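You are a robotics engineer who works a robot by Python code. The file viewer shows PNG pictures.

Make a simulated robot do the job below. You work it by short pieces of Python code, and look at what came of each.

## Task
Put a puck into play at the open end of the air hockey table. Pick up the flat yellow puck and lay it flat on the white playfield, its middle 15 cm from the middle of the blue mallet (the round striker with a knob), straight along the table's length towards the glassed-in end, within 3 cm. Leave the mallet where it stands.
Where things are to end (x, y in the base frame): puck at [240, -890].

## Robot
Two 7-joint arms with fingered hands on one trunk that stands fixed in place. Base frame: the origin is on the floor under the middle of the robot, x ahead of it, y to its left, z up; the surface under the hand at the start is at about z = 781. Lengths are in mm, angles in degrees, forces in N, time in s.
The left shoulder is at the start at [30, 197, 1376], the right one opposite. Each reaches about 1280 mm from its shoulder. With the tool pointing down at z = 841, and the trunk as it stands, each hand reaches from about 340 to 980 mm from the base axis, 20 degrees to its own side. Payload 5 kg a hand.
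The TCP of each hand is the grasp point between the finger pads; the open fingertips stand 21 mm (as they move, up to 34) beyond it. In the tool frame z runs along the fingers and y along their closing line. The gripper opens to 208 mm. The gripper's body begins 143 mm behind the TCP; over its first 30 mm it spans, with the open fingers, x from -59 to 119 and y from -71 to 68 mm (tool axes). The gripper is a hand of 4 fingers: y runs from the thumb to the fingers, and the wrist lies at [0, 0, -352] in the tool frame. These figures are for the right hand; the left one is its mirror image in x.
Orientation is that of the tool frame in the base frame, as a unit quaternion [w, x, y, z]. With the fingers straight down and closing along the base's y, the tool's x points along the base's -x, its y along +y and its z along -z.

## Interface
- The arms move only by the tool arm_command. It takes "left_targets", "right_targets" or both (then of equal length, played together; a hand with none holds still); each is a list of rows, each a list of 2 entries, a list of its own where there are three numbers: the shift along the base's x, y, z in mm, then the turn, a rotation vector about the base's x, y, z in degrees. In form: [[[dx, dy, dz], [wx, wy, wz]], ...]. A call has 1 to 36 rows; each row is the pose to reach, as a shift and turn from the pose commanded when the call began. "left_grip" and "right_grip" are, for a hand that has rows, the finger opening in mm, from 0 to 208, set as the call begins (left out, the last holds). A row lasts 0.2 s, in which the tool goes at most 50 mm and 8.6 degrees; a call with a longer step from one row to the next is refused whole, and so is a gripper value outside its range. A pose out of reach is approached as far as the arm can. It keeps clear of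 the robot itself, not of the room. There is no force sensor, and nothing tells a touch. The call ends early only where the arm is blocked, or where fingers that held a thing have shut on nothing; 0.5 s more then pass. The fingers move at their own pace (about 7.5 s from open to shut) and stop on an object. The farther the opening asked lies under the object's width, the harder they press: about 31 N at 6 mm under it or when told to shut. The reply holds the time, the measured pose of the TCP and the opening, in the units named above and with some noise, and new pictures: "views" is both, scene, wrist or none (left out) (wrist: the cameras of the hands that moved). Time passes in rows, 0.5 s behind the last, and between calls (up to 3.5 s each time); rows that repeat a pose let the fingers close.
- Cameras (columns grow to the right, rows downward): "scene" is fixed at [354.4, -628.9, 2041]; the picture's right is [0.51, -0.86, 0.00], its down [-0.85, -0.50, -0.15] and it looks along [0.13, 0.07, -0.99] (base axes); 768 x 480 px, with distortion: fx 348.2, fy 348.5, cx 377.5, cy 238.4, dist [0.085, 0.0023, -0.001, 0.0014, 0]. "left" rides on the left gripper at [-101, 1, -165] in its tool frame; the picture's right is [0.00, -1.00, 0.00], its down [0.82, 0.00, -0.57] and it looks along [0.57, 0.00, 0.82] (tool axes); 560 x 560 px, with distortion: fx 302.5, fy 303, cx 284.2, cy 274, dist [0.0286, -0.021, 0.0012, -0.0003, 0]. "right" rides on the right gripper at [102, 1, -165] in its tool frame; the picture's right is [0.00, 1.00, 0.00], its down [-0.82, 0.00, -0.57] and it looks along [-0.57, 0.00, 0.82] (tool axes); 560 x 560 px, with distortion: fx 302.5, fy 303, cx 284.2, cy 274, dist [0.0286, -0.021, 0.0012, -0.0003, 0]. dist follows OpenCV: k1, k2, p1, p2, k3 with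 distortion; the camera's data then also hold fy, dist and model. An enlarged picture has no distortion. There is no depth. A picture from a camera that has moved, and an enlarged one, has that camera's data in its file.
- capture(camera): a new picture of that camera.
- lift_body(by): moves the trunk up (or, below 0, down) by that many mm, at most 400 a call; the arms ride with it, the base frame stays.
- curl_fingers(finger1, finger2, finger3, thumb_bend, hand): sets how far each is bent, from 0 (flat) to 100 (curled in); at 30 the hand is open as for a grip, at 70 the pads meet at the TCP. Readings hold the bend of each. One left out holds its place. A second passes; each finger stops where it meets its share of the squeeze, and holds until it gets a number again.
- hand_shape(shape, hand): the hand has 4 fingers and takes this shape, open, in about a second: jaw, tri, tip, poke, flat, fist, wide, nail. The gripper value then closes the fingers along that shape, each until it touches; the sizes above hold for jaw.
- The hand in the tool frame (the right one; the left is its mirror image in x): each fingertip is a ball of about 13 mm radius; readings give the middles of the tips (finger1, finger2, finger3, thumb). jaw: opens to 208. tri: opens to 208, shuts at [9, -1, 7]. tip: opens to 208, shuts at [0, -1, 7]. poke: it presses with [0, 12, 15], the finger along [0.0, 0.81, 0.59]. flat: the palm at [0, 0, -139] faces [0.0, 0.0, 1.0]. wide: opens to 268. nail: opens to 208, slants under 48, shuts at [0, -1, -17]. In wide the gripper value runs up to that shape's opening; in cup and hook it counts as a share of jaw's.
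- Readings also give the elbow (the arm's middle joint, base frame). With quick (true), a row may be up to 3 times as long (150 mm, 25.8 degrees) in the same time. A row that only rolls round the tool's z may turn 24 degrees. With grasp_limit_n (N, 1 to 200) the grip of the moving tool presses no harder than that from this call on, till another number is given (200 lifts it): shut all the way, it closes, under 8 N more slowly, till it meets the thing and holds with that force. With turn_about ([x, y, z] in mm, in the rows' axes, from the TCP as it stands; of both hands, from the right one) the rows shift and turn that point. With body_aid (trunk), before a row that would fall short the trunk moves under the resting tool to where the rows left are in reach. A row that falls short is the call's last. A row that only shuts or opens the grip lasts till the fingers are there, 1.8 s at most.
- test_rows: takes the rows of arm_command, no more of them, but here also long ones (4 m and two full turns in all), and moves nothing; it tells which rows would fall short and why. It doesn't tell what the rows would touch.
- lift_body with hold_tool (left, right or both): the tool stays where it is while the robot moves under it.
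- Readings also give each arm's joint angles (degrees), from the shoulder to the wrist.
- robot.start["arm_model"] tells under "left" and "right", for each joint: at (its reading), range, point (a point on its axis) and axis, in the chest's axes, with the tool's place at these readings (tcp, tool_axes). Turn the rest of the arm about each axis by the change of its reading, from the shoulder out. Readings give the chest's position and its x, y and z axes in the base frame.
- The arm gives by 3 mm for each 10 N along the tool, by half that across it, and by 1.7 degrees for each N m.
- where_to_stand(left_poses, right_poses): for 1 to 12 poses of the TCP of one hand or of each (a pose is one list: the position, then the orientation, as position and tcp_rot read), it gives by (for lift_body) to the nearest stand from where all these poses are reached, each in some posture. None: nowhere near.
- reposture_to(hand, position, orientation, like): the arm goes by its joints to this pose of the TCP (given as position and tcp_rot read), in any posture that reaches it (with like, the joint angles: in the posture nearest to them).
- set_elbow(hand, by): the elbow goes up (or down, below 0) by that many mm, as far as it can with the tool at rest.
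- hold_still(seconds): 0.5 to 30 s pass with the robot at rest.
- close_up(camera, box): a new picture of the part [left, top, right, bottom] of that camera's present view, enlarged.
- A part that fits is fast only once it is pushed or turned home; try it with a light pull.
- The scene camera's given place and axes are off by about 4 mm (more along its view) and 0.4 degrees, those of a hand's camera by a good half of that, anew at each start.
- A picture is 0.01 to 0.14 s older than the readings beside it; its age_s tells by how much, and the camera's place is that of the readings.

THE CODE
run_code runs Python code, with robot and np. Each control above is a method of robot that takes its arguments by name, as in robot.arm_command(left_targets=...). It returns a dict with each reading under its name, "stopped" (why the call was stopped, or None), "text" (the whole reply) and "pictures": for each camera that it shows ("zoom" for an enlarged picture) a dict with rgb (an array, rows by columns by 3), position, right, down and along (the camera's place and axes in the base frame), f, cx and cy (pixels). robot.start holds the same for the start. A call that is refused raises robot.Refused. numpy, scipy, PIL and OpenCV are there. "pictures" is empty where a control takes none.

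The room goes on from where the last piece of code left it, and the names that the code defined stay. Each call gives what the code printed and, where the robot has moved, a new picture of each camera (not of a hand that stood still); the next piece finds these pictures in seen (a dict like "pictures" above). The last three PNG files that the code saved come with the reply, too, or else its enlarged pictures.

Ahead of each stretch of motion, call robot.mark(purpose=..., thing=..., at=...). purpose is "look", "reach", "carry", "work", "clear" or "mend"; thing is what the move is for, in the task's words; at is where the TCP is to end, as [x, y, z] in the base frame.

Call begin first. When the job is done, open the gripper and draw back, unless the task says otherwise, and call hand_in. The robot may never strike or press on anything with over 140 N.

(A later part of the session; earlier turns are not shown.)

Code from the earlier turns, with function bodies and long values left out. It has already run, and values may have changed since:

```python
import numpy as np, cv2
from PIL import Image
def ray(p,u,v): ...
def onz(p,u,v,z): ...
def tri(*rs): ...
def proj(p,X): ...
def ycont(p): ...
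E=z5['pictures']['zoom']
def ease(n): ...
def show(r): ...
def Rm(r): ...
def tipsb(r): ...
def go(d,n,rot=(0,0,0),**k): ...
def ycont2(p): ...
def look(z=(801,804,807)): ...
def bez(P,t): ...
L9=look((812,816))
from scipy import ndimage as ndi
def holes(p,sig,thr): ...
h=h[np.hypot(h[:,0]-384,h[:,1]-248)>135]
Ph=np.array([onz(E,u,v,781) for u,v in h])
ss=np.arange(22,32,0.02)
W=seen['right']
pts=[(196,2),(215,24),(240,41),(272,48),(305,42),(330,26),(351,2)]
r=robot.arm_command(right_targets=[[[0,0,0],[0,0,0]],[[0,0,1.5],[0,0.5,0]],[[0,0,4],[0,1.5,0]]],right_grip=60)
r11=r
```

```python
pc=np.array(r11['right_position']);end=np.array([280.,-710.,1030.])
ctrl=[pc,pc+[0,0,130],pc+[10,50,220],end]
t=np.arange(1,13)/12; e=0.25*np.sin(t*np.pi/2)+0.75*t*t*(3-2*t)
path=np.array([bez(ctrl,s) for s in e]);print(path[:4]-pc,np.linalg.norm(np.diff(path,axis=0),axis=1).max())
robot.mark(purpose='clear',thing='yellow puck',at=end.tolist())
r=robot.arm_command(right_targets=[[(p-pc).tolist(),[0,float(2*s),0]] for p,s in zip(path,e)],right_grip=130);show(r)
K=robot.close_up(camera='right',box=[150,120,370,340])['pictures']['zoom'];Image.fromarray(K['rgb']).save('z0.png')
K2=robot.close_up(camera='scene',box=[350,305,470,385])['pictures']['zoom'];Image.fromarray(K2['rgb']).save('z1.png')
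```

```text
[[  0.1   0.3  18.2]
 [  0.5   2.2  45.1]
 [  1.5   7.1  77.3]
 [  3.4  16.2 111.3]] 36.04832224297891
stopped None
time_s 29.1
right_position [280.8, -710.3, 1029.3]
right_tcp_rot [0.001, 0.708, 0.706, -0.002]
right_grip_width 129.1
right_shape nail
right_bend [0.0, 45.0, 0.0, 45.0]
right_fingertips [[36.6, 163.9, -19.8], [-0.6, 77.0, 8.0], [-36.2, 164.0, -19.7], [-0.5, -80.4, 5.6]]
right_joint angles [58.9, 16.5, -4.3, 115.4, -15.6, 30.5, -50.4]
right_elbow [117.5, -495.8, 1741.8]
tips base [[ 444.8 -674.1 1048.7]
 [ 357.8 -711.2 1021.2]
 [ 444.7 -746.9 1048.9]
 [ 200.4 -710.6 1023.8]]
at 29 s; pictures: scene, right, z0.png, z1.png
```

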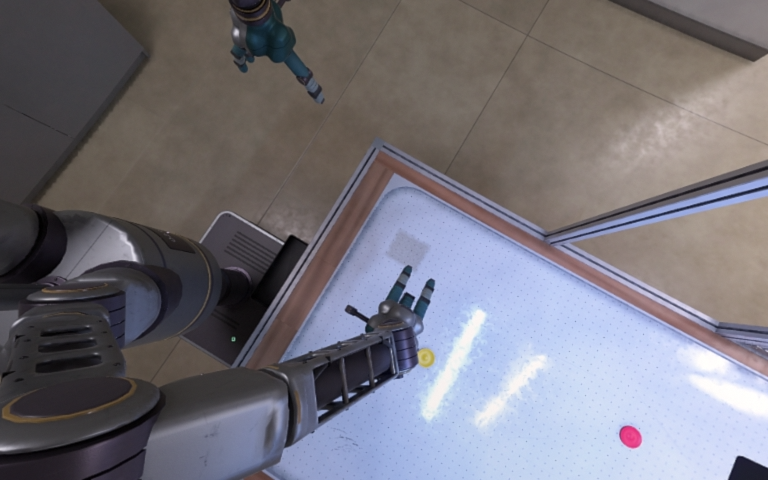

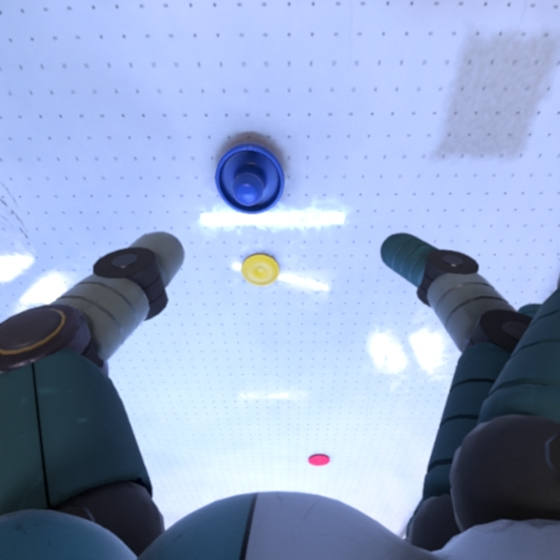

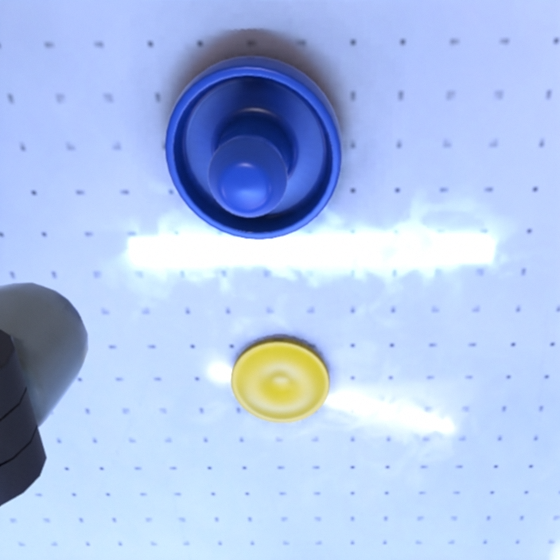

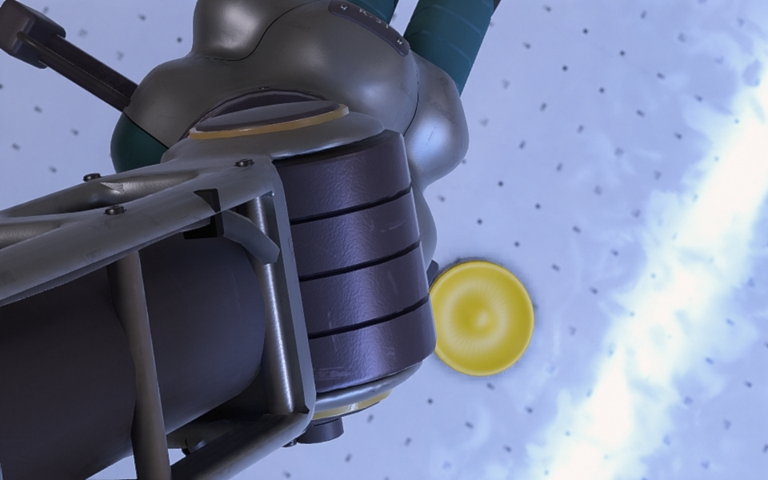

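```python
pk=onz(K,280.5,380,785);ml=onz(K,254,152,800);print(pk,ml,np.linalg.norm((pk-ml)[:2]))
print(onz(K2,479,318,785),onz(E,384,248,796))
```

```text
[ 240.9 -889.5  785. ] [ 236.2 -738.4  800. ] 151.1617679439731
[ 241.  -888.1  785. ] [ 236.4 -736.6  796. ]
at 29 s; pictures: none, as the robot has not moved
```

Request:
hand_in()

```text
Handed in.
```

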